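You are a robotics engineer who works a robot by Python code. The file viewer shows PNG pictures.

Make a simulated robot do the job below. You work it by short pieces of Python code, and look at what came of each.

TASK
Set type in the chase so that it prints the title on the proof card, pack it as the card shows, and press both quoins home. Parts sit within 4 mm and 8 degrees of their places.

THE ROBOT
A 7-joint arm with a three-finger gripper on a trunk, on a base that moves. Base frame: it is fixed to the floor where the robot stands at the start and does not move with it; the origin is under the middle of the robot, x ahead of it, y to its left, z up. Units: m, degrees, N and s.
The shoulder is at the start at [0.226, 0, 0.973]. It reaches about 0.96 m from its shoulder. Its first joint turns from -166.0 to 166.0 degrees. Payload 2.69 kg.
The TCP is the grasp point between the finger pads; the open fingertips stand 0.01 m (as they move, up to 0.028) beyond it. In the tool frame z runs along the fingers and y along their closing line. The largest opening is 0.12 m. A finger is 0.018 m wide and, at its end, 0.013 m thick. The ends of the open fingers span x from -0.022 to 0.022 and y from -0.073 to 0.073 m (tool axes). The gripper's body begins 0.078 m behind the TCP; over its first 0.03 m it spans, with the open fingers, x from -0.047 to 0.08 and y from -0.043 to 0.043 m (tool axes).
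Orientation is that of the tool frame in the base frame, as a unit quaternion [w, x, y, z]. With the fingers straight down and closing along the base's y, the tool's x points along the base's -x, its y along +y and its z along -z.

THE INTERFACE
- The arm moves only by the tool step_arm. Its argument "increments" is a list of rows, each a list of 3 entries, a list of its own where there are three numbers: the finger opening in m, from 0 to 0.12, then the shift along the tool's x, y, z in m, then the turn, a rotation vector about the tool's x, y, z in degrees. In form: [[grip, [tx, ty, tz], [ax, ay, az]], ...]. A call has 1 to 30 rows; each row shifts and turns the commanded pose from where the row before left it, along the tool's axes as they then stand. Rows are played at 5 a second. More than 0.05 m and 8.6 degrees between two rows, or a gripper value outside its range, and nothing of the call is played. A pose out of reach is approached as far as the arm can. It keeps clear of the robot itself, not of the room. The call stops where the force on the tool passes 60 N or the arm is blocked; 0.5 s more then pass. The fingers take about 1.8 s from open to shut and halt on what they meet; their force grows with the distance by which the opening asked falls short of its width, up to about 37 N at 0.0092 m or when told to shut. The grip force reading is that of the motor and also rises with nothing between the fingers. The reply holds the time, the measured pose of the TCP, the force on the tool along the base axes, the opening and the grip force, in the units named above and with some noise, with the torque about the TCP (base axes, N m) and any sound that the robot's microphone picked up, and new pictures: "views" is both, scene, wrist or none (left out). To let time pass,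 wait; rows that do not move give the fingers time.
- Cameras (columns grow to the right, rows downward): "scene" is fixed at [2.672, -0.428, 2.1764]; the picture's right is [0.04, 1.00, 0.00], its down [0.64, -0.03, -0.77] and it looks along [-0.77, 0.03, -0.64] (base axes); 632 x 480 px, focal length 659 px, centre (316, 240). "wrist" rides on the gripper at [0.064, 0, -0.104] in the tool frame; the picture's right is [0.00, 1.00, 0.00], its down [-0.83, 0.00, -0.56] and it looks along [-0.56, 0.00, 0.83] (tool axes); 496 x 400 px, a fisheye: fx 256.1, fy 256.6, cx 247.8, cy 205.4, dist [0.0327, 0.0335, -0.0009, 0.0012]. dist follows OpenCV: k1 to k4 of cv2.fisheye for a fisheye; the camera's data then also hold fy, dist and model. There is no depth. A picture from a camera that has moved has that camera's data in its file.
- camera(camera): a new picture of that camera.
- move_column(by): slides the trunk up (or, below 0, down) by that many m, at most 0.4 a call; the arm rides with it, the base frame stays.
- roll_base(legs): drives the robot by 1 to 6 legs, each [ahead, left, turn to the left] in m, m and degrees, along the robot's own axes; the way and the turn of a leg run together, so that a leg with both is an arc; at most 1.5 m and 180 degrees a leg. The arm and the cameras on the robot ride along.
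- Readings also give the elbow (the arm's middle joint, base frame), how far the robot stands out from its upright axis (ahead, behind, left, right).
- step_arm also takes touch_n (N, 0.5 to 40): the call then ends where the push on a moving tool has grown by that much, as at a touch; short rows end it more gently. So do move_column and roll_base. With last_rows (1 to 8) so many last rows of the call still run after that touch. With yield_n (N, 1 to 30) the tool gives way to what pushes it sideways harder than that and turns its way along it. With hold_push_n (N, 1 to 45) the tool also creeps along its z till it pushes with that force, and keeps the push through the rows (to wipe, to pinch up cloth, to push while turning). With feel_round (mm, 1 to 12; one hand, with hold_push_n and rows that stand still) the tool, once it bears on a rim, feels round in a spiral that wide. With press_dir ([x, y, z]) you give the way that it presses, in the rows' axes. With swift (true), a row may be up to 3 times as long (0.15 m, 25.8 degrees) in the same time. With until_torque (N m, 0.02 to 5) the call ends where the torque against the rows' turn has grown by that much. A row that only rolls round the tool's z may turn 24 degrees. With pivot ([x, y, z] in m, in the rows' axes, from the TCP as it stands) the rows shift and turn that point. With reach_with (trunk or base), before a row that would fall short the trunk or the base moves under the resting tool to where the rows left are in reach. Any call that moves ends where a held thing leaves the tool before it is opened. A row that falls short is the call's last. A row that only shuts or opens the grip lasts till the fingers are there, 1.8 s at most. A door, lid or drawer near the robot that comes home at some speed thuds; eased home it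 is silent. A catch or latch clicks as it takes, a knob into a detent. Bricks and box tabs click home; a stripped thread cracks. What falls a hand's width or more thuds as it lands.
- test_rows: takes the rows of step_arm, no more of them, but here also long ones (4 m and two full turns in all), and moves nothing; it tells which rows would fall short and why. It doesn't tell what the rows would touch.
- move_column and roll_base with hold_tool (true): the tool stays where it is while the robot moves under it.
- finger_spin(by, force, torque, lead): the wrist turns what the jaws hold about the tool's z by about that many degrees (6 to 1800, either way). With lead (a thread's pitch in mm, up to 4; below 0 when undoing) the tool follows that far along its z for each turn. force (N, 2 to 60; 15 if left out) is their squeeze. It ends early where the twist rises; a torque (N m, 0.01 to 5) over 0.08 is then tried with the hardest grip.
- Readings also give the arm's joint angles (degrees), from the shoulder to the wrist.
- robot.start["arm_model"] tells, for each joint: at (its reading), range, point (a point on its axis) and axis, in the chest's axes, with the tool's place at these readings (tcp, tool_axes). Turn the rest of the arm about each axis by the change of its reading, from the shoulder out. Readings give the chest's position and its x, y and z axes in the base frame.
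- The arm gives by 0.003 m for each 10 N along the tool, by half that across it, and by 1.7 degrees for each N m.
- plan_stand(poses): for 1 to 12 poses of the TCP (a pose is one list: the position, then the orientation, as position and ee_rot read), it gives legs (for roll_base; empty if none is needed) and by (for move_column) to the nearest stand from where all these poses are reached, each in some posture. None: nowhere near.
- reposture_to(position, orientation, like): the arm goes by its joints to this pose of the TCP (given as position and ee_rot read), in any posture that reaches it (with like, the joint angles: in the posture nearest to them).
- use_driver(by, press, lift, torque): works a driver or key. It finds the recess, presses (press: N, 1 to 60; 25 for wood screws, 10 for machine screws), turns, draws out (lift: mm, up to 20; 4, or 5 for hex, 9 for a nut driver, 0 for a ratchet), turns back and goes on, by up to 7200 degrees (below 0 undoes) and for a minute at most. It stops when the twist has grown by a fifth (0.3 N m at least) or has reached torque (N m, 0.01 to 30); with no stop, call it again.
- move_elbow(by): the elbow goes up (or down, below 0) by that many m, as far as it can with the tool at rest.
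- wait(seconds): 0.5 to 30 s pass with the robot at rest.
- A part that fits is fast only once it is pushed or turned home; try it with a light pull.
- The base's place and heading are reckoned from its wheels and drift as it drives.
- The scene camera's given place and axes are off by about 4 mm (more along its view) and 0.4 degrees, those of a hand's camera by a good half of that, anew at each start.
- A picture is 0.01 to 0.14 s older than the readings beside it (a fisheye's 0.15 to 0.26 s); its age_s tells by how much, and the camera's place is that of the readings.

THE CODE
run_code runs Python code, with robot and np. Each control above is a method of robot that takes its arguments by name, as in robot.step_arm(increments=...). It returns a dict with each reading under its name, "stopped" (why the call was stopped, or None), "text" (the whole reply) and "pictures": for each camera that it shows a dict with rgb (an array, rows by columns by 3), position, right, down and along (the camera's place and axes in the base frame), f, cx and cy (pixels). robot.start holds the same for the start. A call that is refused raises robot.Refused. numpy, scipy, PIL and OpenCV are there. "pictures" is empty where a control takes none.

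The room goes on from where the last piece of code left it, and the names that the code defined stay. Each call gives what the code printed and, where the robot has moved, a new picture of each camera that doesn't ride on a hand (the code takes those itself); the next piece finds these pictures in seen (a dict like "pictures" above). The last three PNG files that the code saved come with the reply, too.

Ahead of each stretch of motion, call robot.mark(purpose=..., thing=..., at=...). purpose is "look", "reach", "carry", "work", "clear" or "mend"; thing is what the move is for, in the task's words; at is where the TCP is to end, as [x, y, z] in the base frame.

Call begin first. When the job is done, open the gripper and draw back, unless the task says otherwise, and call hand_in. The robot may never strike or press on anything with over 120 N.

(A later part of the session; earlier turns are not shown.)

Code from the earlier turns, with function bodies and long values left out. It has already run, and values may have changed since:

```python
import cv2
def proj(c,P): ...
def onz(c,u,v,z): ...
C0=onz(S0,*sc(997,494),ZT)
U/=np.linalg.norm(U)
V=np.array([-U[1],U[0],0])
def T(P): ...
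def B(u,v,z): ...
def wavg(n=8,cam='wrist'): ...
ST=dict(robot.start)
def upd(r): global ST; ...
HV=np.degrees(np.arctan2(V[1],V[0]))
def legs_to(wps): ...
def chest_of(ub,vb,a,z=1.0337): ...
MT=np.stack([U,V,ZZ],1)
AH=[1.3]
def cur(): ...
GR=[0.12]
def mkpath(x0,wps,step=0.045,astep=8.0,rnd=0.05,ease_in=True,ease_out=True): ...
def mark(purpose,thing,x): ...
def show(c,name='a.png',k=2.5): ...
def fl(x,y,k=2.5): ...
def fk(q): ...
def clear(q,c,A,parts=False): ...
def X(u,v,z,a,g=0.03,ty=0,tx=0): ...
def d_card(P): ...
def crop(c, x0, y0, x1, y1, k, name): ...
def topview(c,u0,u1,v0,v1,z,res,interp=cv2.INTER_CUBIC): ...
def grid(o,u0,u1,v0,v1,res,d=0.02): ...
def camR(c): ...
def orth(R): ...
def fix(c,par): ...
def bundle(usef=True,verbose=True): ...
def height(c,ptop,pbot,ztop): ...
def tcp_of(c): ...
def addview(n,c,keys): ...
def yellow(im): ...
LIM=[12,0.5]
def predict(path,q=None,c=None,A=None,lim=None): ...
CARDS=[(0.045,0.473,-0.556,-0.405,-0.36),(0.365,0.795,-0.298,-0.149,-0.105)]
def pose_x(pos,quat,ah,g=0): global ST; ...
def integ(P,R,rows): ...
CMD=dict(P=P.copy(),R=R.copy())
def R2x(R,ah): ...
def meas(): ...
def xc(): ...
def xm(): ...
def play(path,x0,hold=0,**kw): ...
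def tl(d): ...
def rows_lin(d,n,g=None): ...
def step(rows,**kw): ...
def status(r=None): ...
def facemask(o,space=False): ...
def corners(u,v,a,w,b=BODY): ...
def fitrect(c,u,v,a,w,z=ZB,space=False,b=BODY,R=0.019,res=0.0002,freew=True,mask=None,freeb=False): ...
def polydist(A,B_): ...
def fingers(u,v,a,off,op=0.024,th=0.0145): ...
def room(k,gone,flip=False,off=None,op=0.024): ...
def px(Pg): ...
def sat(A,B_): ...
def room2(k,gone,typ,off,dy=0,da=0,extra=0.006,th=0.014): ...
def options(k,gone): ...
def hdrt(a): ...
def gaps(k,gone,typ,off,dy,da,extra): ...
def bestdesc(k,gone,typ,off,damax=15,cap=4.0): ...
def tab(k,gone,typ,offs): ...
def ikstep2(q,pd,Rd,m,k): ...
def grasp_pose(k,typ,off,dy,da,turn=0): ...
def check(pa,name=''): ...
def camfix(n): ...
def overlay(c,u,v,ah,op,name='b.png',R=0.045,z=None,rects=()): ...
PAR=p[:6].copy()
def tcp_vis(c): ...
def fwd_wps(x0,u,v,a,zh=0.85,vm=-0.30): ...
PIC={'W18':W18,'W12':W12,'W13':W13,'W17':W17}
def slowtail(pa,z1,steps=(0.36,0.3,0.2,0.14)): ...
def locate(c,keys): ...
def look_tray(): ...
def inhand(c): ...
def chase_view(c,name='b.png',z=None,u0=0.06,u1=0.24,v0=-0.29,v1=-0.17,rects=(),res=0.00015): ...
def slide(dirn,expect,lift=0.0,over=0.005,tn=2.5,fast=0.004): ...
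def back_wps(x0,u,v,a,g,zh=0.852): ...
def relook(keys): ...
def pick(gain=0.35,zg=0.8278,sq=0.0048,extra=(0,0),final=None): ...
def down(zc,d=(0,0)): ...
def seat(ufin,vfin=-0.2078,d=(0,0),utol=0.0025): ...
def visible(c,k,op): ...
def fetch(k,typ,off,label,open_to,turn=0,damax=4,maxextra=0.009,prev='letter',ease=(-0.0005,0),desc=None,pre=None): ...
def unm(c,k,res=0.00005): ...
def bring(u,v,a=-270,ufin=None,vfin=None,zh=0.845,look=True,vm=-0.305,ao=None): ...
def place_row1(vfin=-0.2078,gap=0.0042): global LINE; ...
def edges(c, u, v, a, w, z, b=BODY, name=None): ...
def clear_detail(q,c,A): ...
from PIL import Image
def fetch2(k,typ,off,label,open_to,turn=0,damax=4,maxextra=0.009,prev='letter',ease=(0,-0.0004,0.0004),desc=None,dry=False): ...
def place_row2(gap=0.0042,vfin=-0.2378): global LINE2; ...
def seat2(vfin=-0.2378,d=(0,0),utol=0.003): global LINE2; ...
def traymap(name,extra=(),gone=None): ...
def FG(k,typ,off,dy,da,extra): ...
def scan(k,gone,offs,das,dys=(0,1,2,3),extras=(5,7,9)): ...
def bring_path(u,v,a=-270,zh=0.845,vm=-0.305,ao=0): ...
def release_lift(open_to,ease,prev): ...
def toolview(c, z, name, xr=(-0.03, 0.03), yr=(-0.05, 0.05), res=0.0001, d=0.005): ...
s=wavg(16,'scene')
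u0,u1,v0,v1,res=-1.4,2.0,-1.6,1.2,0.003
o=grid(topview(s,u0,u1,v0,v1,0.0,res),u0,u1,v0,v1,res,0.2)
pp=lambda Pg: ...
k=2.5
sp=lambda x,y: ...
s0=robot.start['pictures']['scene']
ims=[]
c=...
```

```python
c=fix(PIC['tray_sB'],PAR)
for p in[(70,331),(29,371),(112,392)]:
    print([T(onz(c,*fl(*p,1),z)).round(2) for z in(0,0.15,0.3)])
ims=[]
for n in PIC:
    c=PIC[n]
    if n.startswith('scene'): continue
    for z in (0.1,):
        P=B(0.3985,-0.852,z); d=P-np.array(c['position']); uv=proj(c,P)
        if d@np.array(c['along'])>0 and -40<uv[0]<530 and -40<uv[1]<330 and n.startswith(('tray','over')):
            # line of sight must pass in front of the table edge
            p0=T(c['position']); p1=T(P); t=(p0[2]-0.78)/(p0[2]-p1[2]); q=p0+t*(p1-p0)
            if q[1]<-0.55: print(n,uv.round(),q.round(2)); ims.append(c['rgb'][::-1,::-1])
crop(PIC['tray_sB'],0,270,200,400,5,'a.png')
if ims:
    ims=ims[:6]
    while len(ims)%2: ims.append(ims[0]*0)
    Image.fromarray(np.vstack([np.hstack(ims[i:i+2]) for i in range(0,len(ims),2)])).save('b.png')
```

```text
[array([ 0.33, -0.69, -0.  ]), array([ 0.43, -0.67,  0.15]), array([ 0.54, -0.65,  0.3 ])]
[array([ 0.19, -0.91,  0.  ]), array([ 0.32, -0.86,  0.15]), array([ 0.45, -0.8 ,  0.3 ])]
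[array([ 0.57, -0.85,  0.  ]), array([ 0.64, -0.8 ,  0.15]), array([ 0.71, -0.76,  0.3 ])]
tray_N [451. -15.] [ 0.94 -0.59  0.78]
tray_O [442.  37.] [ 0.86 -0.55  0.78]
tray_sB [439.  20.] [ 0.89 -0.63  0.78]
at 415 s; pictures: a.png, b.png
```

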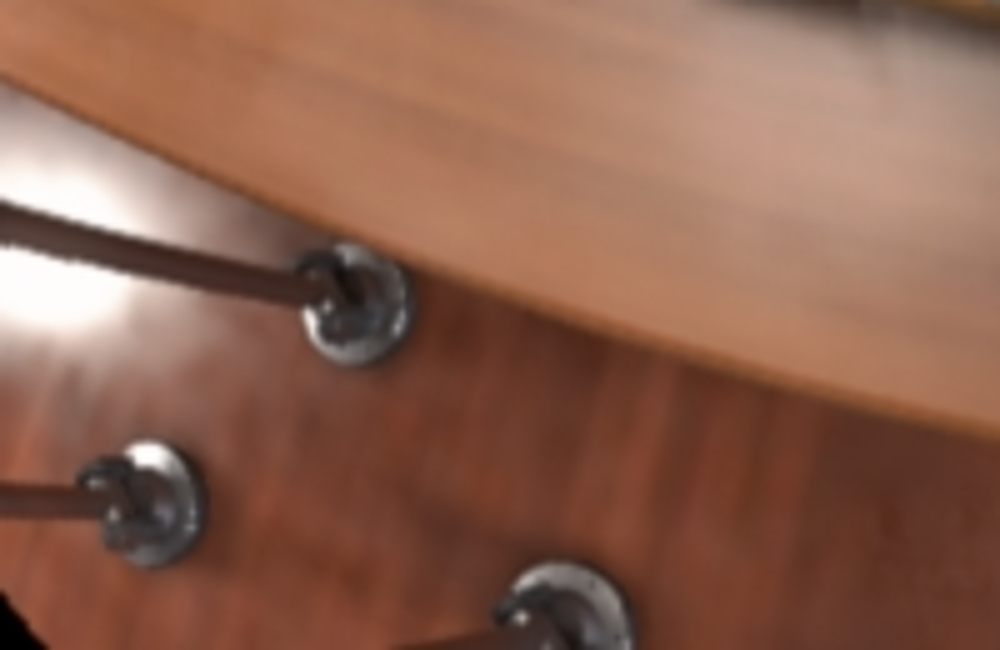

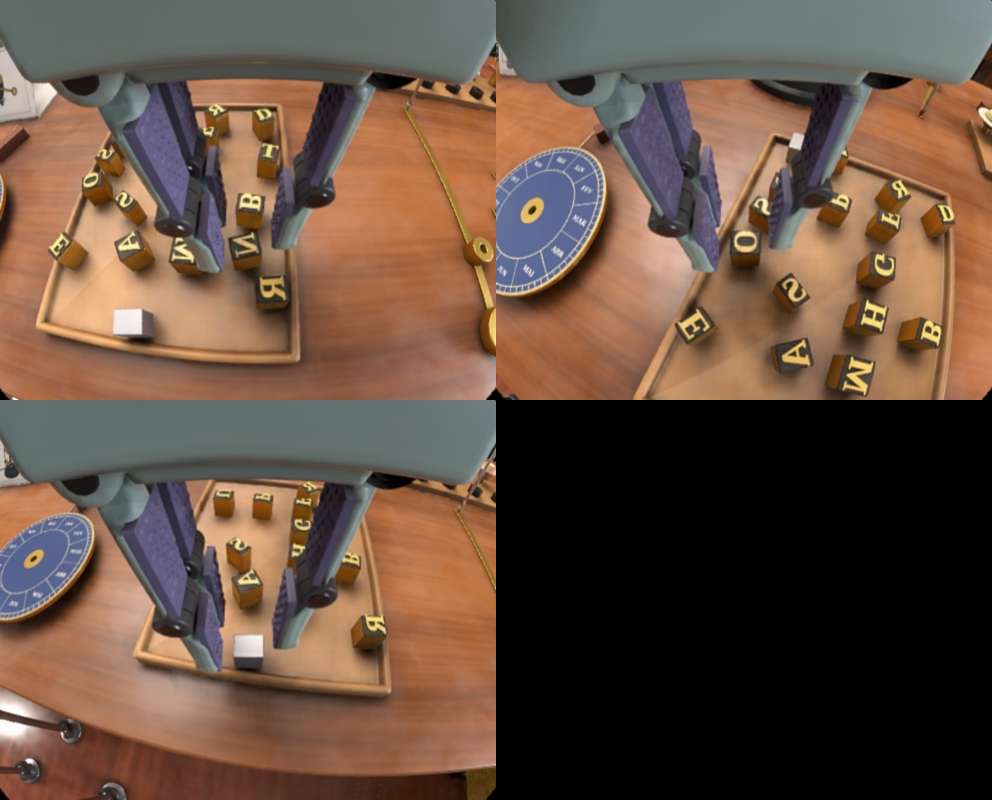

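```python
x0=xc(); x0[6]=0.055
lift=[x0+np.r_[0,0,dz,0,0,0,0] for dz in(0.003,0.009)]
wpT=[X(x0[0],x0[1],0.89,-270,0.055),X(0.20,-0.25,1.06,-268,0.04),X(0.36,-0.33,1.125,-262,0.03)]
paT=np.vstack([lift,mkpath(lift[-1],wpT,rnd=[0.04,0.12])]); check(paT); o=predict(paT); print(o[:,[7,8,9,10,11]].round(3)[::2]); qT=o[-1,:7]
route=[(0.0,-0.99,-20),(-0.43,-0.58,-90),(-0.43,0.02,-95),(0.0,0.45,-178),(0.84,0.43,-180)]
print(np.round(legs_to(route),3))
# sweep
def sweep(q,start,route,n=10):
    out=[]; u,v,a=start
    for (u1,v1,a1) in route:
        th=np.radians(a1-a); ch=np.array([u1-u,v1-v]); R2=lambda t:np.array([[np.cos(t),-np.sin(t)],[np.sin(t),np.cos(t)]])
        for t in np.linspace(0,1,n+1)[1:]:
            d=ch*t if abs(th)<1e-4 else R2(th*(t-1)/2)@ch*np.sin(th*t/2)/np.sin(th/2)
            c_,A_=chest_of(u+d[0],v+d[1],a+(a1-a)*t); da,dh,dl,E=clear(q,c_,A_,True); p=A_@fk(q)[0]+c_
            out.append([u+d[0],v+d[1],a+(a1-a)*t,da,dh,*p[:2],*E])
        u,v,a=u1,v1,a1
    return np.array(out)
sw=sweep(qT,(0.3985,-0.852,-34.5),route,5); print(sw.round(2))
```

```text
rows 14 end q [  1. 118. -58. 104. -53. 110. 165.] arm 0.047 hand 0.085 leg 0.068 err 0.0000 j7 163.0 168.0
[[ 0.414 -0.344  1.152  0.047  0.117]
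 [ 0.416 -0.348  1.164  0.054  0.125]
 [ 0.451 -0.355  1.201  0.079  0.124]
 [ 0.504 -0.356  1.216  0.096  0.115]
 [ 0.56  -0.354  1.21   0.108  0.113]
 [ 0.619 -0.361  1.202  0.127  0.096]
 [ 0.673 -0.39   1.212  0.157  0.086]]
[[ -0.306   0.292  14.51 ]
 [ -0.125   0.62  -70.   ]
 [ -0.026   0.6    -5.   ]
 [ -0.017   0.665 -83.   ]
 [  0.035   0.84   -2.   ]]
[[   0.32   -0.87  -31.6     0.11    0.07    0.25   -0.35    0.58   -0.4     1.22]
 [   0.24   -0.9   -28.7     0.1     0.06    0.14   -0.38    0.47   -0.41    1.22]
 [   0.16   -0.92  -25.8     0.11    0.06    0.04   -0.41    0.37   -0.43    1.22]
 [   0.08   -0.95  -22.9     0.11    0.12   -0.07   -0.45    0.26   -0.45    1.22]
 [   0.     -0.99  -20.      0.12    0.22   -0.17   -0.49    0.16   -0.48    1.22]
 [  -0.12   -0.96  -34.      0.13    0.2    -0.17   -0.43    0.16   -0.5     1.22]
 [  -0.23   -0.89  -48.      0.14    0.18   -0.15   -0.38    0.15   -0.52    1.22]
 [  -0.32   -0.81  -62.      0.14    0.17   -0.12   -0.32    0.14   -0.53    1.22]
 [  -0.39   -0.7   -76.      0.15    0.16   -0.07   -0.28    0.13   -0.55    1.22]
 [  -0.43   -0.58  -90.      0.16    0.16   -0.02   -0.25    0.11   -0.56    1.22]
 [  -0.43   -0.46  -91.      0.08    0.26   -0.02   -0.14    0.1    -0.45    1.22]
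 [  -0.44   -0.34  -92.      0.07    0.35   -0.02   -0.03    0.1    -0.34    1.22]
 [  -0.44   -0.22  -93.      0.15    0.4    -0.01    0.09    0.1    -0.23    1.22]
 [  -0.43   -0.1   -94.      0.24    0.46   -0.      0.2     0.1    -0.11    1.22]
 [  -0.43    0.02  -95.      0.27    0.53    0.01    0.31    0.11   -0.      1.22]
 [  -0.4     0.15 -111.6     0.27    0.47    0.1     0.3     0.1    -0.03    1.22]
 [  -0.34    0.27 -128.2     0.27    0.41    0.18    0.27    0.1    -0.05    1.22]
 [  -0.25    0.36 -144.8     0.27    0.35    0.26    0.22    0.08   -0.07    1.22]
 [  -0.13    0.42 -161.4     0.28    0.28    0.31    0.14    0.06   -0.08    1.22]
 [   0.      0.45 -178.      0.29    0.19    0.34    0.05    0.04   -0.09    1.22]
 [   0.17    0.45 -178.4     0.17    0.19    0.51    0.05    0.21   -0.09    1.22]
 [   0.34    0.45 -178.8     0.12    0.18    0.67    0.04    0.37   -0.09    1.22]
 [   0.5     0.44 -179.2     0.11    0.18    0.84    0.04    0.53   -0.1     1.22]
 [   0.67    0.44 -179.6     0.11    0.26    1.      0.03    0.7    -0.1     1.22]
 [   0.84    0.43 -180.      0.11    0.37    1.17    0.02    0.86   -0.11    1.22]]
at 415 s; pictures: none, as the robot has not moved
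```

```python
mark('clear','side stick',X(0.36,-0.33,1.125,0))
r=step(rows_lin([0,-0.0003,-0.0002],1)+[[0.055,[0,0,0],[0,0,0]]]); status(r)
c=wavg(8); PIC['rel_side']=c; chase_view(c,'b.png',u0=0.03,u1=0.18,v0=-0.28,v1=-0.17,z=0.802,res=0.000125)
x0=xc(); lift=[x0+np.r_[0,0,dz,0,0,0,0] for dz in(0.003,0.009)]
wpT[0]=X(x0[0],x0[1],0.89,-270,0.055)
paT=np.vstack([lift,mkpath(lift[-1],wpT,rnd=[0.04,0.12])])
if check(paT):
    r=play(paT,x0,hold=1); status(r)
    c=wavg(12); PIC['travel0']=c; show(c,'a.png',2); print(ST['stands out'],ST['elbow'])
    print(sweep(np.array(ST['joint angles']),(0.3985,-0.852,-34.5),route,10)[:,3:5].min(0))
```

```text
t 415.2 stop: - | TCP [ 0.0849 -0.2213  0.8263] a,ty,tx [-269.8   -0.    -0.2] m-cmd [-0.2  0.6  0.7] open 0.0545 gf 0.1 F [ 0.4 -0.1  0.4] meanF None q [-48.8, 111.7, -118.5, 70.8, -58.6, 72.7, 164.3]
 rows 14 end q [  1. 118. -58. 104. -53. 110. 165.] arm 0.047 hand 0.085 leg 0.068 err 0.0000 j7 163.0 168.0
t 419.0 stop: - | TCP [ 0.3605 -0.3328  1.1242] a,ty,tx [-261.8   -0.     0.4] m-cmd [ 0.5 -2.8 -0.8] open 0.03 gf 0.5 F [0.8 0.3 0.9] meanF None q [2.8, 119.6, -58.6, 104.8, -51.8, 108.1, 163.9]
[0.608, 0.306, 0.376, 0.306] [0.9247, -0.5214, 1.2263]
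[0.0744 0.0576]
at 419 s; pictures: scene, b.png, a.png
```

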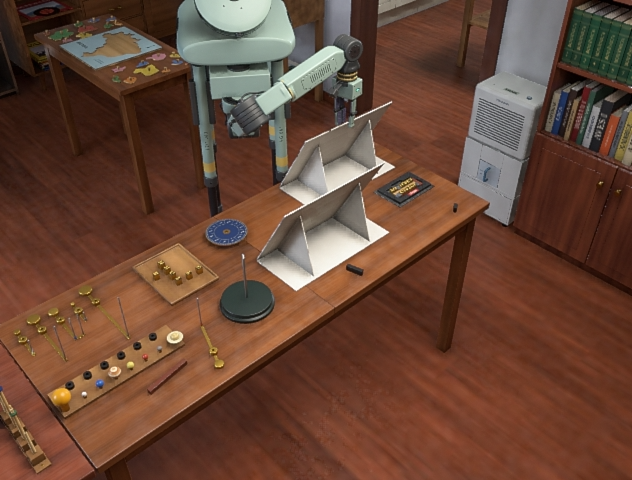

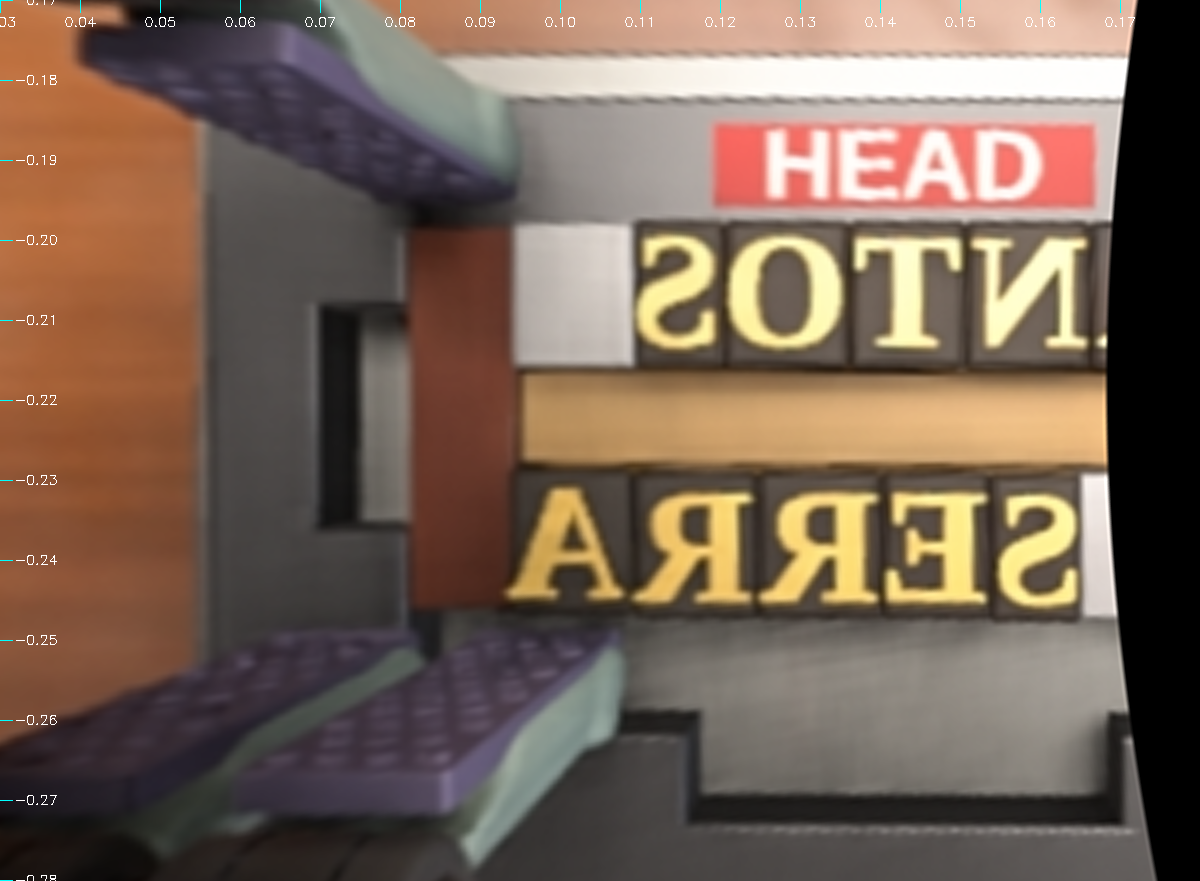

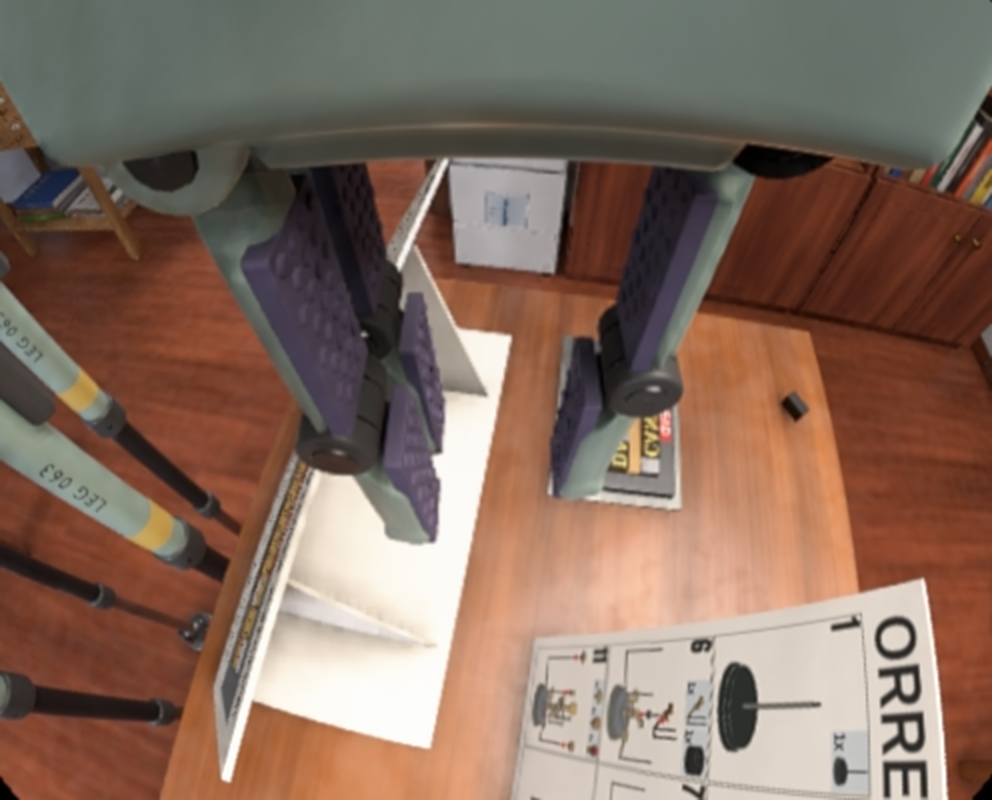

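```python
def resync(ah=None):
    P,R=meas(); a=R2x(R,AH[0] if ah is None else ah)[0]; AH[0]=a; CMD['P']=P; CMD['R']=R
def basepose():
    x,y,hd=ST['robot x, y, heading']; p=T([x,y,0]); return p[0],p[1],(hd-HV+270)%360-270
print(basepose())
mark('reach','foot stick',X(1.21,-0.10,0.82,0))
r=upd(robot.roll_base(legs=legs_to(route[:4]))); print(r['text'][:300]); print(basepose())
resync(-262-143.5); status(r)
c=wavg(12); PIC['travel1']=c; show(c,'a.png',2)
```

```text
(np.float64(0.3985215769961493), np.float64(-0.8519070594918229), np.float64(-34.50969624192089))
time_s: 436.4
position: [0.9987, 0.0309, 1.1247]
ee_rot: [0.0, 0.061, 0.998, -0.004]
wrist_force: [0.3, -0.1, 0.0]
ft_torque: [0.02, 0.0, -0.01]
opening: 0.03
grasp_force: 0.0
joint angles: [2.8, 119.5, -58.6, 104.8, -51.8, 108.1, 163.8]
elbow: [0.6989, 0.1912, 1.2285]
trunk travel left (down, up): 
(np.float64(-0.006748523962821), np.float64(0.4168803124774547), np.float64(-180.20969624192088))
t 436.4 stop: - | TCP [0.3169 0.0058 1.1245] a,ty,tx [-407.4   -0.     0.4] m-cmd [0. 0. 0.] open 0.03 gf 0.0 F [0.3 0.2 0. ] meanF None q [2.8, 119.5, -58.6, 104.8, -51.8, 108.1, 163.8]
  !! cut short: leg 2, 4
at 436 s; pictures: scene, a.png
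```

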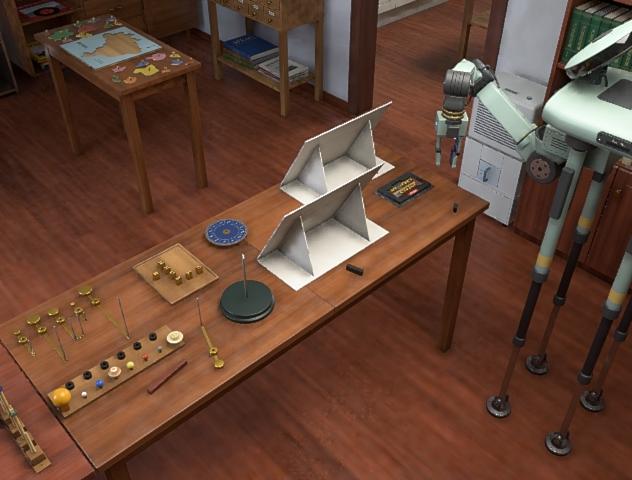

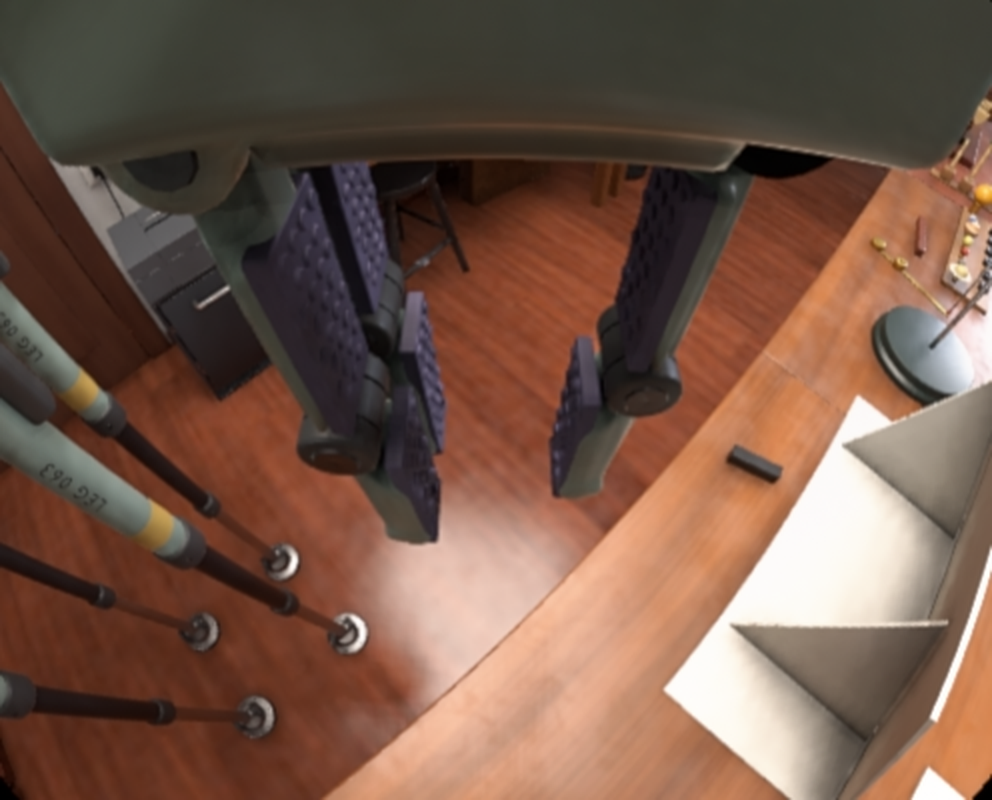

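```python
print(r['text']); print(r.keys())
c=fix(PIC['travel1'],PAR)
for nm,p,z in[('stool leg',(467,272),0),('stool leg',(395,290),0),('bin',(220,402),0),('card2 base corner L',(665,690),0.783),('card2 base corner R',(858,396),0.783),('table edge',(326,798),0.7815),('table edge',(600,541),0.7815),('table edge',(765,352),0.7815),('long quoin a',(733,452),0.797),('long quoin b',(779,470),0.797),('stick a',(922,252),0.797),('stick b',(923,218),0.797),('post base',(932,346),0.81),('wheel',(347,634),0.03),('wheel',(254,717),0.03),('wheel',(199,632),0.03),('wheel',(281,562),0.03)]:
    print(nm,T(onz(c,*fl(*p,2),z)).round(3))
c0=fix(PIC['travel0'],PAR)
for nm,p,z in[('short quoin',(794,404),0.797),('table corner',(809,332),0.7815),('table back edge',(856,580),0.7815)]:
    print(nm,T(onz(c0,*fl(*p,2),z)).round(3))
```

```text
time_s: 436.4
position: [0.9987, 0.0309, 1.1247]
ee_rot: [0.0, 0.061, 0.998, -0.004]
wrist_force: [0.3, -0.1, 0.0]
ft_torque: [0.02, 0.0, -0.01]
opening: 0.03
grasp_force: 0.0
joint angles: [2.8, 119.5, -58.6, 104.8, -51.8, 108.1, 163.8]
elbow: [0.6989, 0.1912, 1.2285]
trunk travel left (down, up): [-0.61, 0.003]
robot x, y, heading: [1.1002, 0.5441, -139.7]
stands out: [0.608, 0.306, 0.375, 0.306]
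chest position: [1.0011, 0.4614, 1.0331]
chest axes: [[-0.764, -0.6452, 0.0], [0.6452, -0.764, 0.0002], [-0.0001, 0.0002, 1.0]]
cut short: leg 2, 4
dict_keys(['stopped', 'text', 'time_s', 'position', 'ee_rot', 'wrist_force', 'ft_torque', 'opening', 'grasp_force', 'joint angles', 'elbow', 'trunk travel left (down, up)', 'robot x, y, heading', 'stands out', 'chest position', 'chest axes', 'cut short', 'pictures'])
stool leg [1.157 0.91  0.   ]
stool leg [0.932 1.029 0.   ]
bin [0.258 1.094 0.   ]
card2 base corner L [ 0.366 -0.143  0.783]
card2 base corner R [ 0.78  -0.164  0.783]
table edge [ 0.114 -0.002  0.782]
table edge [ 0.433 -0.017  0.782]
table edge [ 0.75  -0.037  0.781]
long quoin a [ 0.588 -0.067  0.797]
long quoin b [ 0.604 -0.117  0.797]
stick a [ 1.17  -0.179  0.797]
stick b [ 1.297 -0.163  0.797]
post base [ 0.924 -0.228  0.81 ]
wheel [0.134 0.289 0.03 ]
wheel [-0.161  0.293  0.03 ]
wheel [-0.15   0.542  0.03 ]
wheel [0.124 0.536 0.03 ]
short quoin [ 0.109 -0.038  0.797]
table corner [-0.019  0.02   0.781]
table back edge [0.297 0.017 0.782]
at 436 s; pictures: none, as the robot has not moved
```

```python
print(MT)
FR0=(C0.copy(),U.copy(),V.copy(),MT.copy(),HV)
def reframe(p_now,p_true,dth):
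    # a point seen at p_now is truly at p_true; directions seen at angle t are truly at t+dth
    global C0,U,V,MT,HV
    Pb=B(p_now[0],p_now[1],0); th=np.radians(-dth)
    U,V=np.cos(th)*U+np.sin(th)*V,-np.sin(th)*U+np.cos(th)*V; HV=HV-dth; MT=np.stack([U,V,[0,0,1.]],1)
    C0=np.r_[(Pb-p_true[0]*U-p_true[1]*V)[:2],C0[2]]; resync(AH[0]+dth)
# old landmarks from the travel0 picture
c0=fix(PIC['travel0'],PAR)
for nm,p,z in[('card2 top L',(924,578),1.04),('card2 front L',(534,636),0.783),('card1 base back L',(511,336),0.783),('card1 base back R',(431,747),0.783),('chase corner',(679,507),0.787)]:
    print(nm,T(onz(c0,*fl(*p,2),z)).round(3))
for nm,p,z in[('card2 base corner L',(665,690),0.783),('card2 top L',(935,722),1.04)]:
    print(nm,T(onz(c,*fl(*p,2),z)).round(3))
```

```text
[[ 0.6496  0.7603  0.    ]
 [-0.7603  0.6496  0.    ]
 [ 0.      0.      1.    ]]
card2 top L [ 0.367 -0.143  1.04 ]
card2 front L [ 0.367 -0.297  0.783]
card1 base back L [ 0.057 -0.359  0.783]
card1 base back R [ 0.471 -0.366  0.783]
chase corner [ 0.237 -0.176  0.787]
card2 base corner L [ 0.366 -0.143  0.783]
card2 top L [ 0.366 -0.186  1.04 ]
at 436 s; pictures: none, as the robot has not moved
```

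```python
reframe((0.366,-0.143),(0.366,-0.106),3.1); print(basepose(),xc())
for nm,p,z in[('card2 base corner R',(858,396),0.783),('table edge',(326,798),0.7815),('table edge',(765,352),0.7815),('long quoin a',(733,452),0.797),('long quoin b',(779,470),0.797),('stick a',(922,252),0.797),('stick b',(923,218),0.797),('post base',(932,346),0.81),('rod base',(945,313),0.785),('saturn',(962,272),0.82)]:
    print(nm,T(onz(c,*fl(*p,2),z)).round(3))
u0,u1,v0,v1,res=0.45,1.55,-0.35,0.1,0.001
Image.fromarray(np.vstack([grid(topview(c,u0,u1,v0,v1,0.797,res),u0,u1,v0,v1,res,0.05)])).save('a.png')
q=np.array(ST['joint angles'])
def at_stand(q,st):
    c_,A_=chest_of(*st); p,R,_,_=fk(q); return c_,A_,np.r_[A_@p+c_,R2x(A_@R,AH[0]+st[2]-basepose()[2]),GR[0]]
for st in[(0.84,0.42,-180),(0.9,0.42,-180),(0.75,0.42,-180)]:
    c_,A_,xs=at_stand(q,st)
    pa=mkpath(xs,[X(1.20,-0.07,0.93,-270,0.028),X(1.20,-0.08,0.82,-261,0.028)],rnd=0.08); o=predict(pa,q,c_,A_)
    print(st,xs.round(2),len(pa),o[-1].round(2),o[:,-4:].min(0).round(3),o[:,-1].max())
```

```text
(np.float64(-0.03648073269917129), np.float64(0.4329032252847001), np.float64(-177.1096962419209)) [   0.309     0.04      1.1245 -404.2932   -0.0345    0.4215    0.03  ]
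card2 base corner R [ 0.781 -0.105  0.783]
table edge [0.107 0.021 0.782]
table edge [0.743 0.02  0.781]
long quoin a [ 0.584 -0.018  0.797]
long quoin b [ 0.603 -0.067  0.797]
stick a [ 1.171 -0.098  0.797]
stick b [ 1.296 -0.076  0.797]
post base [ 0.927 -0.161  0.81 ]
rod base [ 1.067 -0.174  0.785]
saturn [ 1.149 -0.168  0.82 ]
(0.84, 0.42, -180) [   1.17    0.01    1.13 -407.02    0.02    0.35    0.03] 21 [  3.83  87.04 -84.78 113.71 -90.62  95.97  10.72   0.85  -0.17   1.02  -0.03   0.36   0.08   0.  ] [-0.027  0.359  0.076  0.   ] 0.00025797645156209326
(0.9, 0.42, -180) [   1.23    0.01    1.13 -407.02    0.02    0.35    0.03] 21 [ 13.4   86.   -84.33 122.79 -90.3   96.93  10.18   0.85  -0.16   1.01  -0.02   0.36   0.08   0.  ] [-0.024  0.359  0.076  0.   ] 7.439973724987942e-05
(0.75, 0.42, -180) [   1.08    0.01    1.13 -407.02    0.02    0.35    0.03] 21 [ -9.99  88.82 -85.84  97.65 -90.62  94.29   8.58   0.85  -0.15   1.03  -0.03   0.36   0.08   0.  ] [-0.03   0.297  0.076  0.   ] 0.00014335442388460179
at 436 s; pictures: a.png
```

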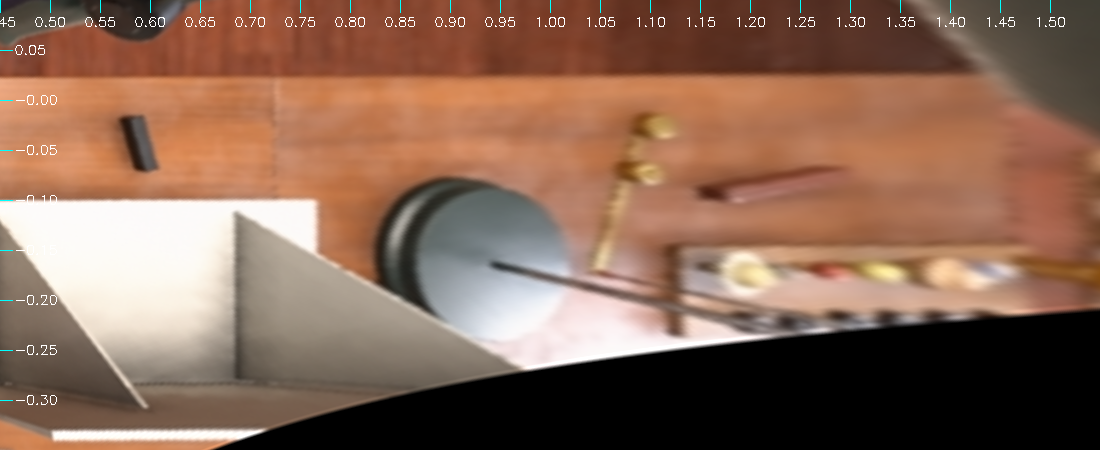

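```python
_d_card0=d_card
POSTS=[(0.927,-0.161,0.985,0.005),(1.055,-0.174,0.94,0.004)]
def d_card(P):
    d=_d_card0(P)
    for u_,v_,z_,r_ in POSTS: d=np.minimum(d,np.hypot(np.hypot(P[:,0]-u_,P[:,1]-v_),np.maximum(0,P[:,2]-z_))-r_)
    return d
for st in[(0.8,0.55,-180),(0.9,0.55,-180),(1.0,0.5,-180),(1.0,0.55,-180),(1.1,0.5,-180),(0.85,0.52,-150),(0.8,0.55,-140),(0.7,0.6,-150),(0.9,0.6,-180),(0.8,0.6,-180)]:
    c_,A_,xs=at_stand(q,st)
    pa=mkpath(xs,[X(1.18,-0.08,0.93,-270,0.028),X(1.178,-0.097,0.82,-260,0.028)],rnd=0.08); o=predict(pa,q,c_,A_)
    print(st,xs[:4].round(2),len(pa),o[-1,:7].round(),o[-1,7:10].round(2),o[:,-4:-1].min(0).round(3),o[:,-1].max().round(4))
```

```text
(0.8, 0.55, -180) [   1.13    0.14    1.13 -407.02] 21 [  2.  89. -86.  88. -91.  94. -14.] [ 0.82 -0.04  1.03] [0.041 0.089 0.076] 0.0002
(0.9, 0.55, -180) [   1.23    0.14    1.13 -407.02] 21 [ 18.  88. -85. 103. -91.  95. -15.] [ 0.82 -0.03  1.02] [0.049 0.089 0.076] 0.0001
(1.0, 0.5, -180) [   1.33    0.09    1.13 -407.02] 21 [ 35.  86. -84. 122. -91.  97. -13.] [ 0.82 -0.04  1.01] [0.036 0.089 0.076] 0.0
(1.0, 0.55, -180) [   1.33    0.14    1.13 -407.02] 21 [ 33.  87. -84. 113. -91.  96. -21.] [0.83 0.   1.02] [0.072 0.089 0.076] 0.0
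(1.1, 0.5, -180) [   1.43    0.09    1.13 -407.02] 21 [ 52.  85. -84. 128. -90.  98. -24.] [0.84 0.02 1.  ] [0.083 0.089 0.064] 0.0
(0.85, 0.52, -150) [   1.34    0.33    1.13 -377.02] 17 [ 57.  86. -84. 110. -91.  97. -18.] [ 0.83 -0.01  1.02] [0.063 0.089 0.056] 0.0
(0.8, 0.55, -140) [   1.31    0.45    1.13 -367.02] 17 [ 62.  88. -85.  97. -92.  96. -25.] [0.84 0.03 1.02] [0.091 0.089 0.049] 0.0
(0.7, 0.6, -150) [   1.19    0.41    1.13 -377.02] 17 [ 30.  90. -86.  73. -91.  94. -27.] [0.85 0.04 1.03] [0.103 0.089 0.076] 0.0
(0.9, 0.6, -180) [   1.23    0.19    1.13 -407.02] 21 [ 16.  88. -85.  93. -91.  95. -23.] [0.84 0.02 1.03] [0.084 0.089 0.076] 0.0001
(0.8, 0.6, -180) [   1.13    0.19    1.13 -407.02] 21 [  0.  90. -87.  78. -91.  93. -22.] [0.83 0.01 1.03] [0.084 0.089 0.076] 0.0002
at 436 s; pictures: none, as the robot has not moved
```

```python
st1=(0.80,0.60,-180)
c_,A_,xs=at_stand(q,st1)
pa=np.vstack([mkpath(xs,[X(1.18,-0.08,0.93,-270,0.028),X(1.178,-0.097,0.82,-260,0.028)],rnd=0.08),mkpath(np.array(X(1.178,-0.097,0.82,-260,0.028)),[X(1.178,-0.097,0.87,-260),X(1.10,0.10,0.93,-265)])]); o=predict(pa,q,c_,A_); q1=o[-1,:7]; print(o[-1].round(2))
for st in[(0.25,0.5,-180),(0.3,0.5,-180),(0.35,0.5,-180),(0.4,0.5,-180),(0.3,0.56,-180),(0.4,0.56,-180),(0.35,0.5,-170),(0.35,0.5,-195),(0.45,0.5,-195)]:
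    c_,A_=chest_of(*st); p,R,_,_=fk(q1); xs=np.r_[A_@p+c_,R2x(A_@R,-265),0.02]
    segs=[[X(0.2,-0.05,0.92,-270),X(0.088,-0.255,0.88,-270),X(0.088,-0.255,0.828,-270)],
      [X(0.088,-0.255,0.88,-270),X(0.25,-0.04,0.9,-260),X(0.593,-0.02,0.88,-250),X(0.593,-0.043,0.82,-250)],
      [X(0.593,-0.02,0.88,-250),X(0.25,-0.04,0.9,-200),X(0.146,-0.266,0.88,-180),X(0.146,-0.266,0.825,-180)],
      [X(0.146,-0.266,0.88,-180),X(0.109,-0.038,0.88,-220),X(0.109,-0.038,0.82,-220)],
      [X(0.109,-0.038,0.88,-220),X(0.077,-0.222,0.88,-270),X(0.077,-0.222,0.825,-270)]]
    qq=q1; x_=xs; print(st,xs[:4].round(2))
    for sg in segs:
        pa=mkpath(x_,sg,rnd=0.06); o=predict(pa,qq,c_,A_); qq=o[-1,:7]; x_=pa[-1]
        print('    ',len(pa),qq.round(),o[-1,7:10].round(2),o[:,-4:-1].min(0).round(3),o[:,-1].max().round(4))
```

```text
[ 12.58  97.41 -73.48 118.87 -75.32 100.64  13.76   0.76   0.02   1.09   0.11   0.23   0.08   0.  ]
(0.25, 0.5, -180) [   0.55    0.      0.93 -265.  ]
     16 [ 62.  87. -83.  91. -93.  97. -61.] [-0.05  0.08  1.02] [0.084 0.07  0.03 ] 0.0
     17 [  8.  95. -90. 111. -86.  88.  -8.] [ 0.23 -0.09  1.06] [0.019 0.042 0.038] 0.0
     17 [  57.   86.  -82.   92.  -94.   98. -145.] [-0.03  0.05  1.01] [0.029 0.055 0.044] 0.0
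     9 [ 91.  83. -83. 135. -90. 100. -97.] [-0.11  0.24  0.99] [ 0.105  0.08  -0.01 ] 0.0
     10 [ 68.  88. -84.  98. -91.  96. -60.] [-0.07  0.11  1.02] [ 0.144  0.116 -0.009] 0.0
(0.3, 0.5, -180) [   0.6     0.      0.93 -265.  ]
     17 [ 65.  88. -83.  87. -92.  96. -68.] [-0.01  0.09  1.02] [0.066 0.068 0.016] 0.0
     17 [ 16.  96. -90. 118. -85.  87.  -9.] [ 0.23 -0.08  1.07] [0.025 0.042 0.023] 0.0
     17 [  60.   86.  -83.   89.  -94.   97. -151.] [0.01 0.06 1.02] [0.036 0.055 0.029] 0.0
     9 [  96.   83.  -83.  130.  -91.  100. -106.] [-0.06  0.28  0.99] [ 0.105  0.08  -0.024] 0.0
     10 [ 71.  88. -84.  94. -92.  96. -67.] [-0.03  0.12  1.02] [ 0.144  0.116 -0.023] 0.0
(0.35, 0.5, -180) [   0.65    0.      0.93 -265.  ]
     18 [ 67.  88. -84.  82. -92.  96. -75.] [0.03 0.1  1.03] [0.049 0.066 0.003] 0.0
     17 [ 25.  97. -90. 124. -84.  86. -11.] [ 0.23 -0.07  1.08] [0.035 0.042 0.01 ] 0.0
     17 [  63.   87.  -83.   85.  -94.   97. -158.] [0.05 0.08 1.02] [0.046 0.055 0.014] 0.0
     9 [ 100.   83.  -83.  125.  -92.  100. -115.] [-0.01  0.3   0.99] [ 0.105  0.08  -0.034] 0.0
     10 [ 73.  88. -84.  88. -92.  96. -75.] [0.02 0.13 1.02] [ 0.144  0.116 -0.033] 0.0
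(0.4, 0.5, -180) [   0.7     0.      0.93 -265.  ]
     19 [ 68.  89. -84.  75. -93.  95. -83.] [0.08 0.11 1.03] [ 0.023  0.064 -0.009] 0.0
     17 [ 34.  97. -90. 129. -84.  86. -14.] [ 0.23 -0.04  1.08] [ 0.05   0.042 -0.003] 0.0
     17 [  65.   87.  -83.   80.  -94.   96. -165.] [0.09 0.09 1.02] [0.06  0.055 0.002] 0.0
     9 [ 102.   83.  -83.  119.  -92.  100. -124.] [0.04 0.31 1.  ] [ 0.105  0.08  -0.04 ] 0.0
     10 [ 73.  88. -83.  81. -93.  96. -82.] [0.06 0.14 1.02] [ 0.144  0.116 -0.039] 0.0
(0.3, 0.56, -180) [   0.6     0.06    0.93 -265.  ]
     17 [ 55.  89. -84.  71. -93.  96. -74.] [0.02 0.1  1.03] [0.109 0.085 0.031] 0.0002
     17 [ 16.  93. -89. 109. -87.  90. -18.] [ 0.23 -0.02  1.05] [0.059 0.042 0.038] 0.0
     17 [  51.   88.  -83.   73.  -94.   96. -158.] [0.04 0.08 1.02] [0.065 0.055 0.042] 0.0002
     9 [  87.   83.  -83.  121.  -92.  100. -107.] [-0.06  0.28  0.99] [0.105 0.08  0.001] 0.0
     10 [ 61.  88. -83.  79. -94.  96. -72.] [0.   0.13 1.02] [0.144 0.116 0.002] 0.0002
(0.4, 0.56, -180) [   0.7     0.06    0.93 -265.  ]
     19 [ 56.  90. -84.  57. -93.  95. -90.] [0.12 0.1  1.04] [0.075 0.081 0.011] 0.0002
     17 [ 33.  93. -89. 119. -86.  90. -23.] [0.24 0.01 1.06] [0.067 0.042 0.015] 0.0
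     17 [  54.   89.  -83.   63.  -94.   95. -172.] [0.13 0.09 1.03] [0.079 0.055 0.019] 0.0002
     9 [  92.   84.  -83.  110.  -93.   99. -123.] [0.04 0.31 1.  ] [ 0.105  0.08  -0.014] 0.0
     10 [ 63.  88. -83.  66. -95.  96. -87.] [0.1  0.14 1.03] [ 0.144  0.116 -0.013] 0.0002
(0.35, 0.5, -170) [   0.73    0.06    0.93 -255.  ]
     20 [ 77.  89. -84.  76. -92.  95. -82.] [0.07 0.1  1.03] [ 0.016  0.079 -0.034] 0.0
     17 [ 42.  97. -90. 128. -84.  86. -14.] [ 0.23 -0.05  1.08] [ 0.048  0.042 -0.026] 0.0
     17 [  74.   87.  -83.   80.  -94.   97. -164.] [0.08 0.09 1.02] [ 0.058  0.055 -0.021] 0.0
     9 [ 111.   83.  -83.  120.  -92.  100. -122.] [0.03 0.31 1.  ] [ 0.105  0.08  -0.065] 0.0
     10 [ 83.  88. -83.  82. -93.  96. -81.] [0.06 0.14 1.02] [ 0.144  0.116 -0.064] 0.0
(0.35, 0.5, -195) [   0.51   -0.06    0.93 -280.  ]
     15 [ 49.  88. -83.  86. -93.  96. -68.] [-0.02  0.09  1.02] [0.089 0.037 0.049] 0.0
     17 [ -0.  95. -90. 116. -85.  88.  -9.] [ 0.23 -0.07  1.07] [0.028 0.042 0.054] 0.0
     17 [  43.   87.  -83.   88.  -94.   97. -151.] [0.   0.06 1.02] [0.037 0.055 0.057] 0.0
     9 [  79.   83.  -83.  130.  -91.  100. -105.] [-0.07  0.27  0.99] [0.105 0.08  0.017] 0.0
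     10 [ 54.  88. -84.  93. -92.  96. -67.] [-0.03  0.12  1.02] [0.144 0.116 0.018] 0.0
(0.45, 0.5, -195) [   0.61   -0.06    0.93 -280.  ]
     17 [ 51.  89. -84.  74. -93.  95. -82.] [0.08 0.11 1.03] [0.072 0.037 0.029] 0.0002
     17 [ 17.  97. -90. 127. -85.  86. -15.] [ 0.23 -0.04  1.07] [0.05  0.042 0.033] 0.0
     17 [  48.   88.  -83.   79.  -94.   96. -165.] [0.09 0.09 1.02] [0.06  0.055 0.037] 0.0
     9 [  85.   83.  -83.  119.  -92.  100. -122.] [0.03 0.31 1.  ] [0.105 0.08  0.005] 0.0
     10 [ 57.  88. -83.  81. -93.  96. -82.] [0.06 0.14 1.02] [0.144 0.116 0.005] 0.0
at 436 s; pictures: none, as the robot has not moved
```

```python
sw=sweep(q,basepose(),[st1],8); print(sw[:,3:5].min(0))
b0=basepose()
mark('reach','foot stick',X(1.178,-0.097,0.82,0))
r=upd(robot.roll_base(legs=legs_to([st1]))); print(r['stopped'],r.get('cut short'),basepose())
resync(AH[0]+basepose()[2]-b0[2]); status(r)
c=wavg(16); PIC['travel2']=c; show(c,'a.png',2); c=fix(c,PAR)
u0,u1,v0,v1,res=0.45,1.55,-0.35,0.1,0.001
Image.fromarray(grid(topview(c,u0,u1,v0,v1,0.790,res),u0,u1,v0,v1,res,0.05)).save('b.png')
```

```text
[0.1544 0.2024]
None None (np.float64(0.8161493631483242), np.float64(0.6061581809283716), np.float64(-179.4096962419209))
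t 443.6 stop: - | TCP [1.1489 0.204  1.1247] a,ty,tx [-406.4   -0.     0.4] m-cmd [0. 0. 0.] open 0.03 gf 0.1 F [-0.9  0.4  0.5] meanF None q [2.8, 119.5, -58.6, 104.8, -51.9, 108.1, 163.8]
at 444 s; pictures: scene, a.png, b.png
```

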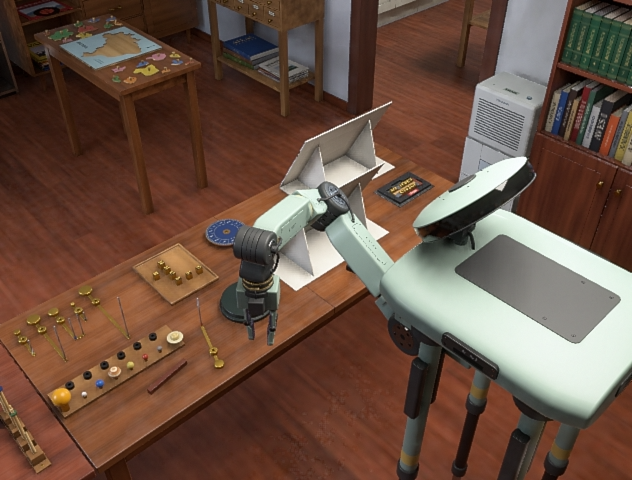

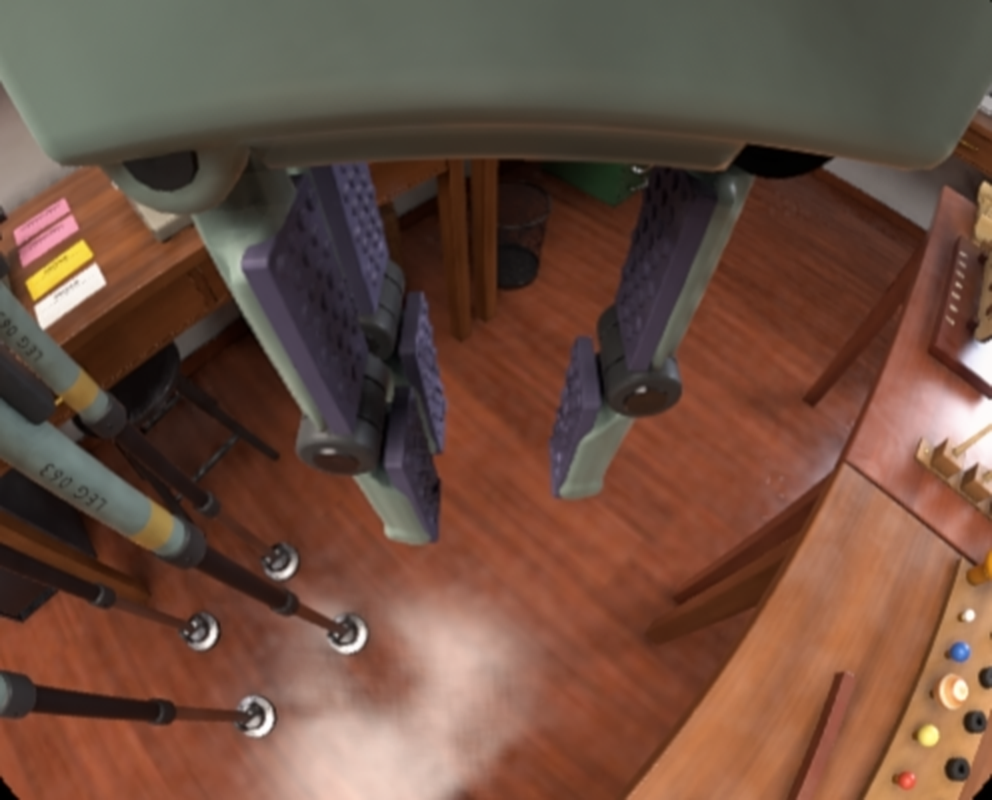

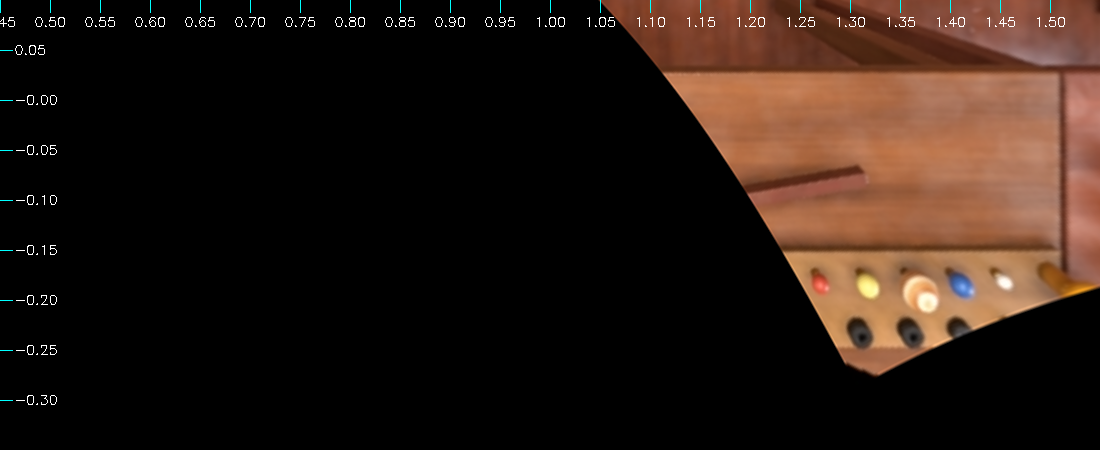

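```python
f_=crop(PIC['travel2'],370,320,450,400,10,'b.png')
x0=xc(); pg=np.array([1.1915,-0.096]); a=-260.3
pa=slowtail(mkpath(x0,[X(pg[0]-0.002,pg[1]+0.02,0.92,a-6,0.028),X(pg[0],pg[1],0.868,a,0.028)],rnd=0.08),0.846)
if check(np.vstack([pa,X(pg[0],pg[1],0.82,a)])):
    r=play(pa,x0,hold=2); status(r)
    c=fix(wavg(16),PAR); PIC['over_foot']=c; show(c,'a.png',2); print(toolview(c,0.797,'c.png',xr=(-0.03,0.095),yr=(-0.035,0.035)))
```

```text
rows 25 end q [  2.  90. -86.  78. -91.  94. -23.] arm 0.090 hand 0.101 leg 0.076 err 0.0002 j7 -23.0 161.0
t 448.8 stop: - | TCP [ 1.1923 -0.0964  0.8453] a,ty,tx [-260.3    0.1    0. ] m-cmd [ 0.8 -0.4 -0.7] open 0.0289 gf 0.1 F [-0.4  0.1 -1.1] meanF [-0.   0.1 -0.1] q [1.1, 92.8, -86.4, 77.1, -88.1, 94.3, -22.8]
(array([ 1.1928, -0.0962]), array([-0.1704,  0.9854]), array([0.9854, 0.1704]))
at 449 s; pictures: scene, b.png, a.png, c.png
```

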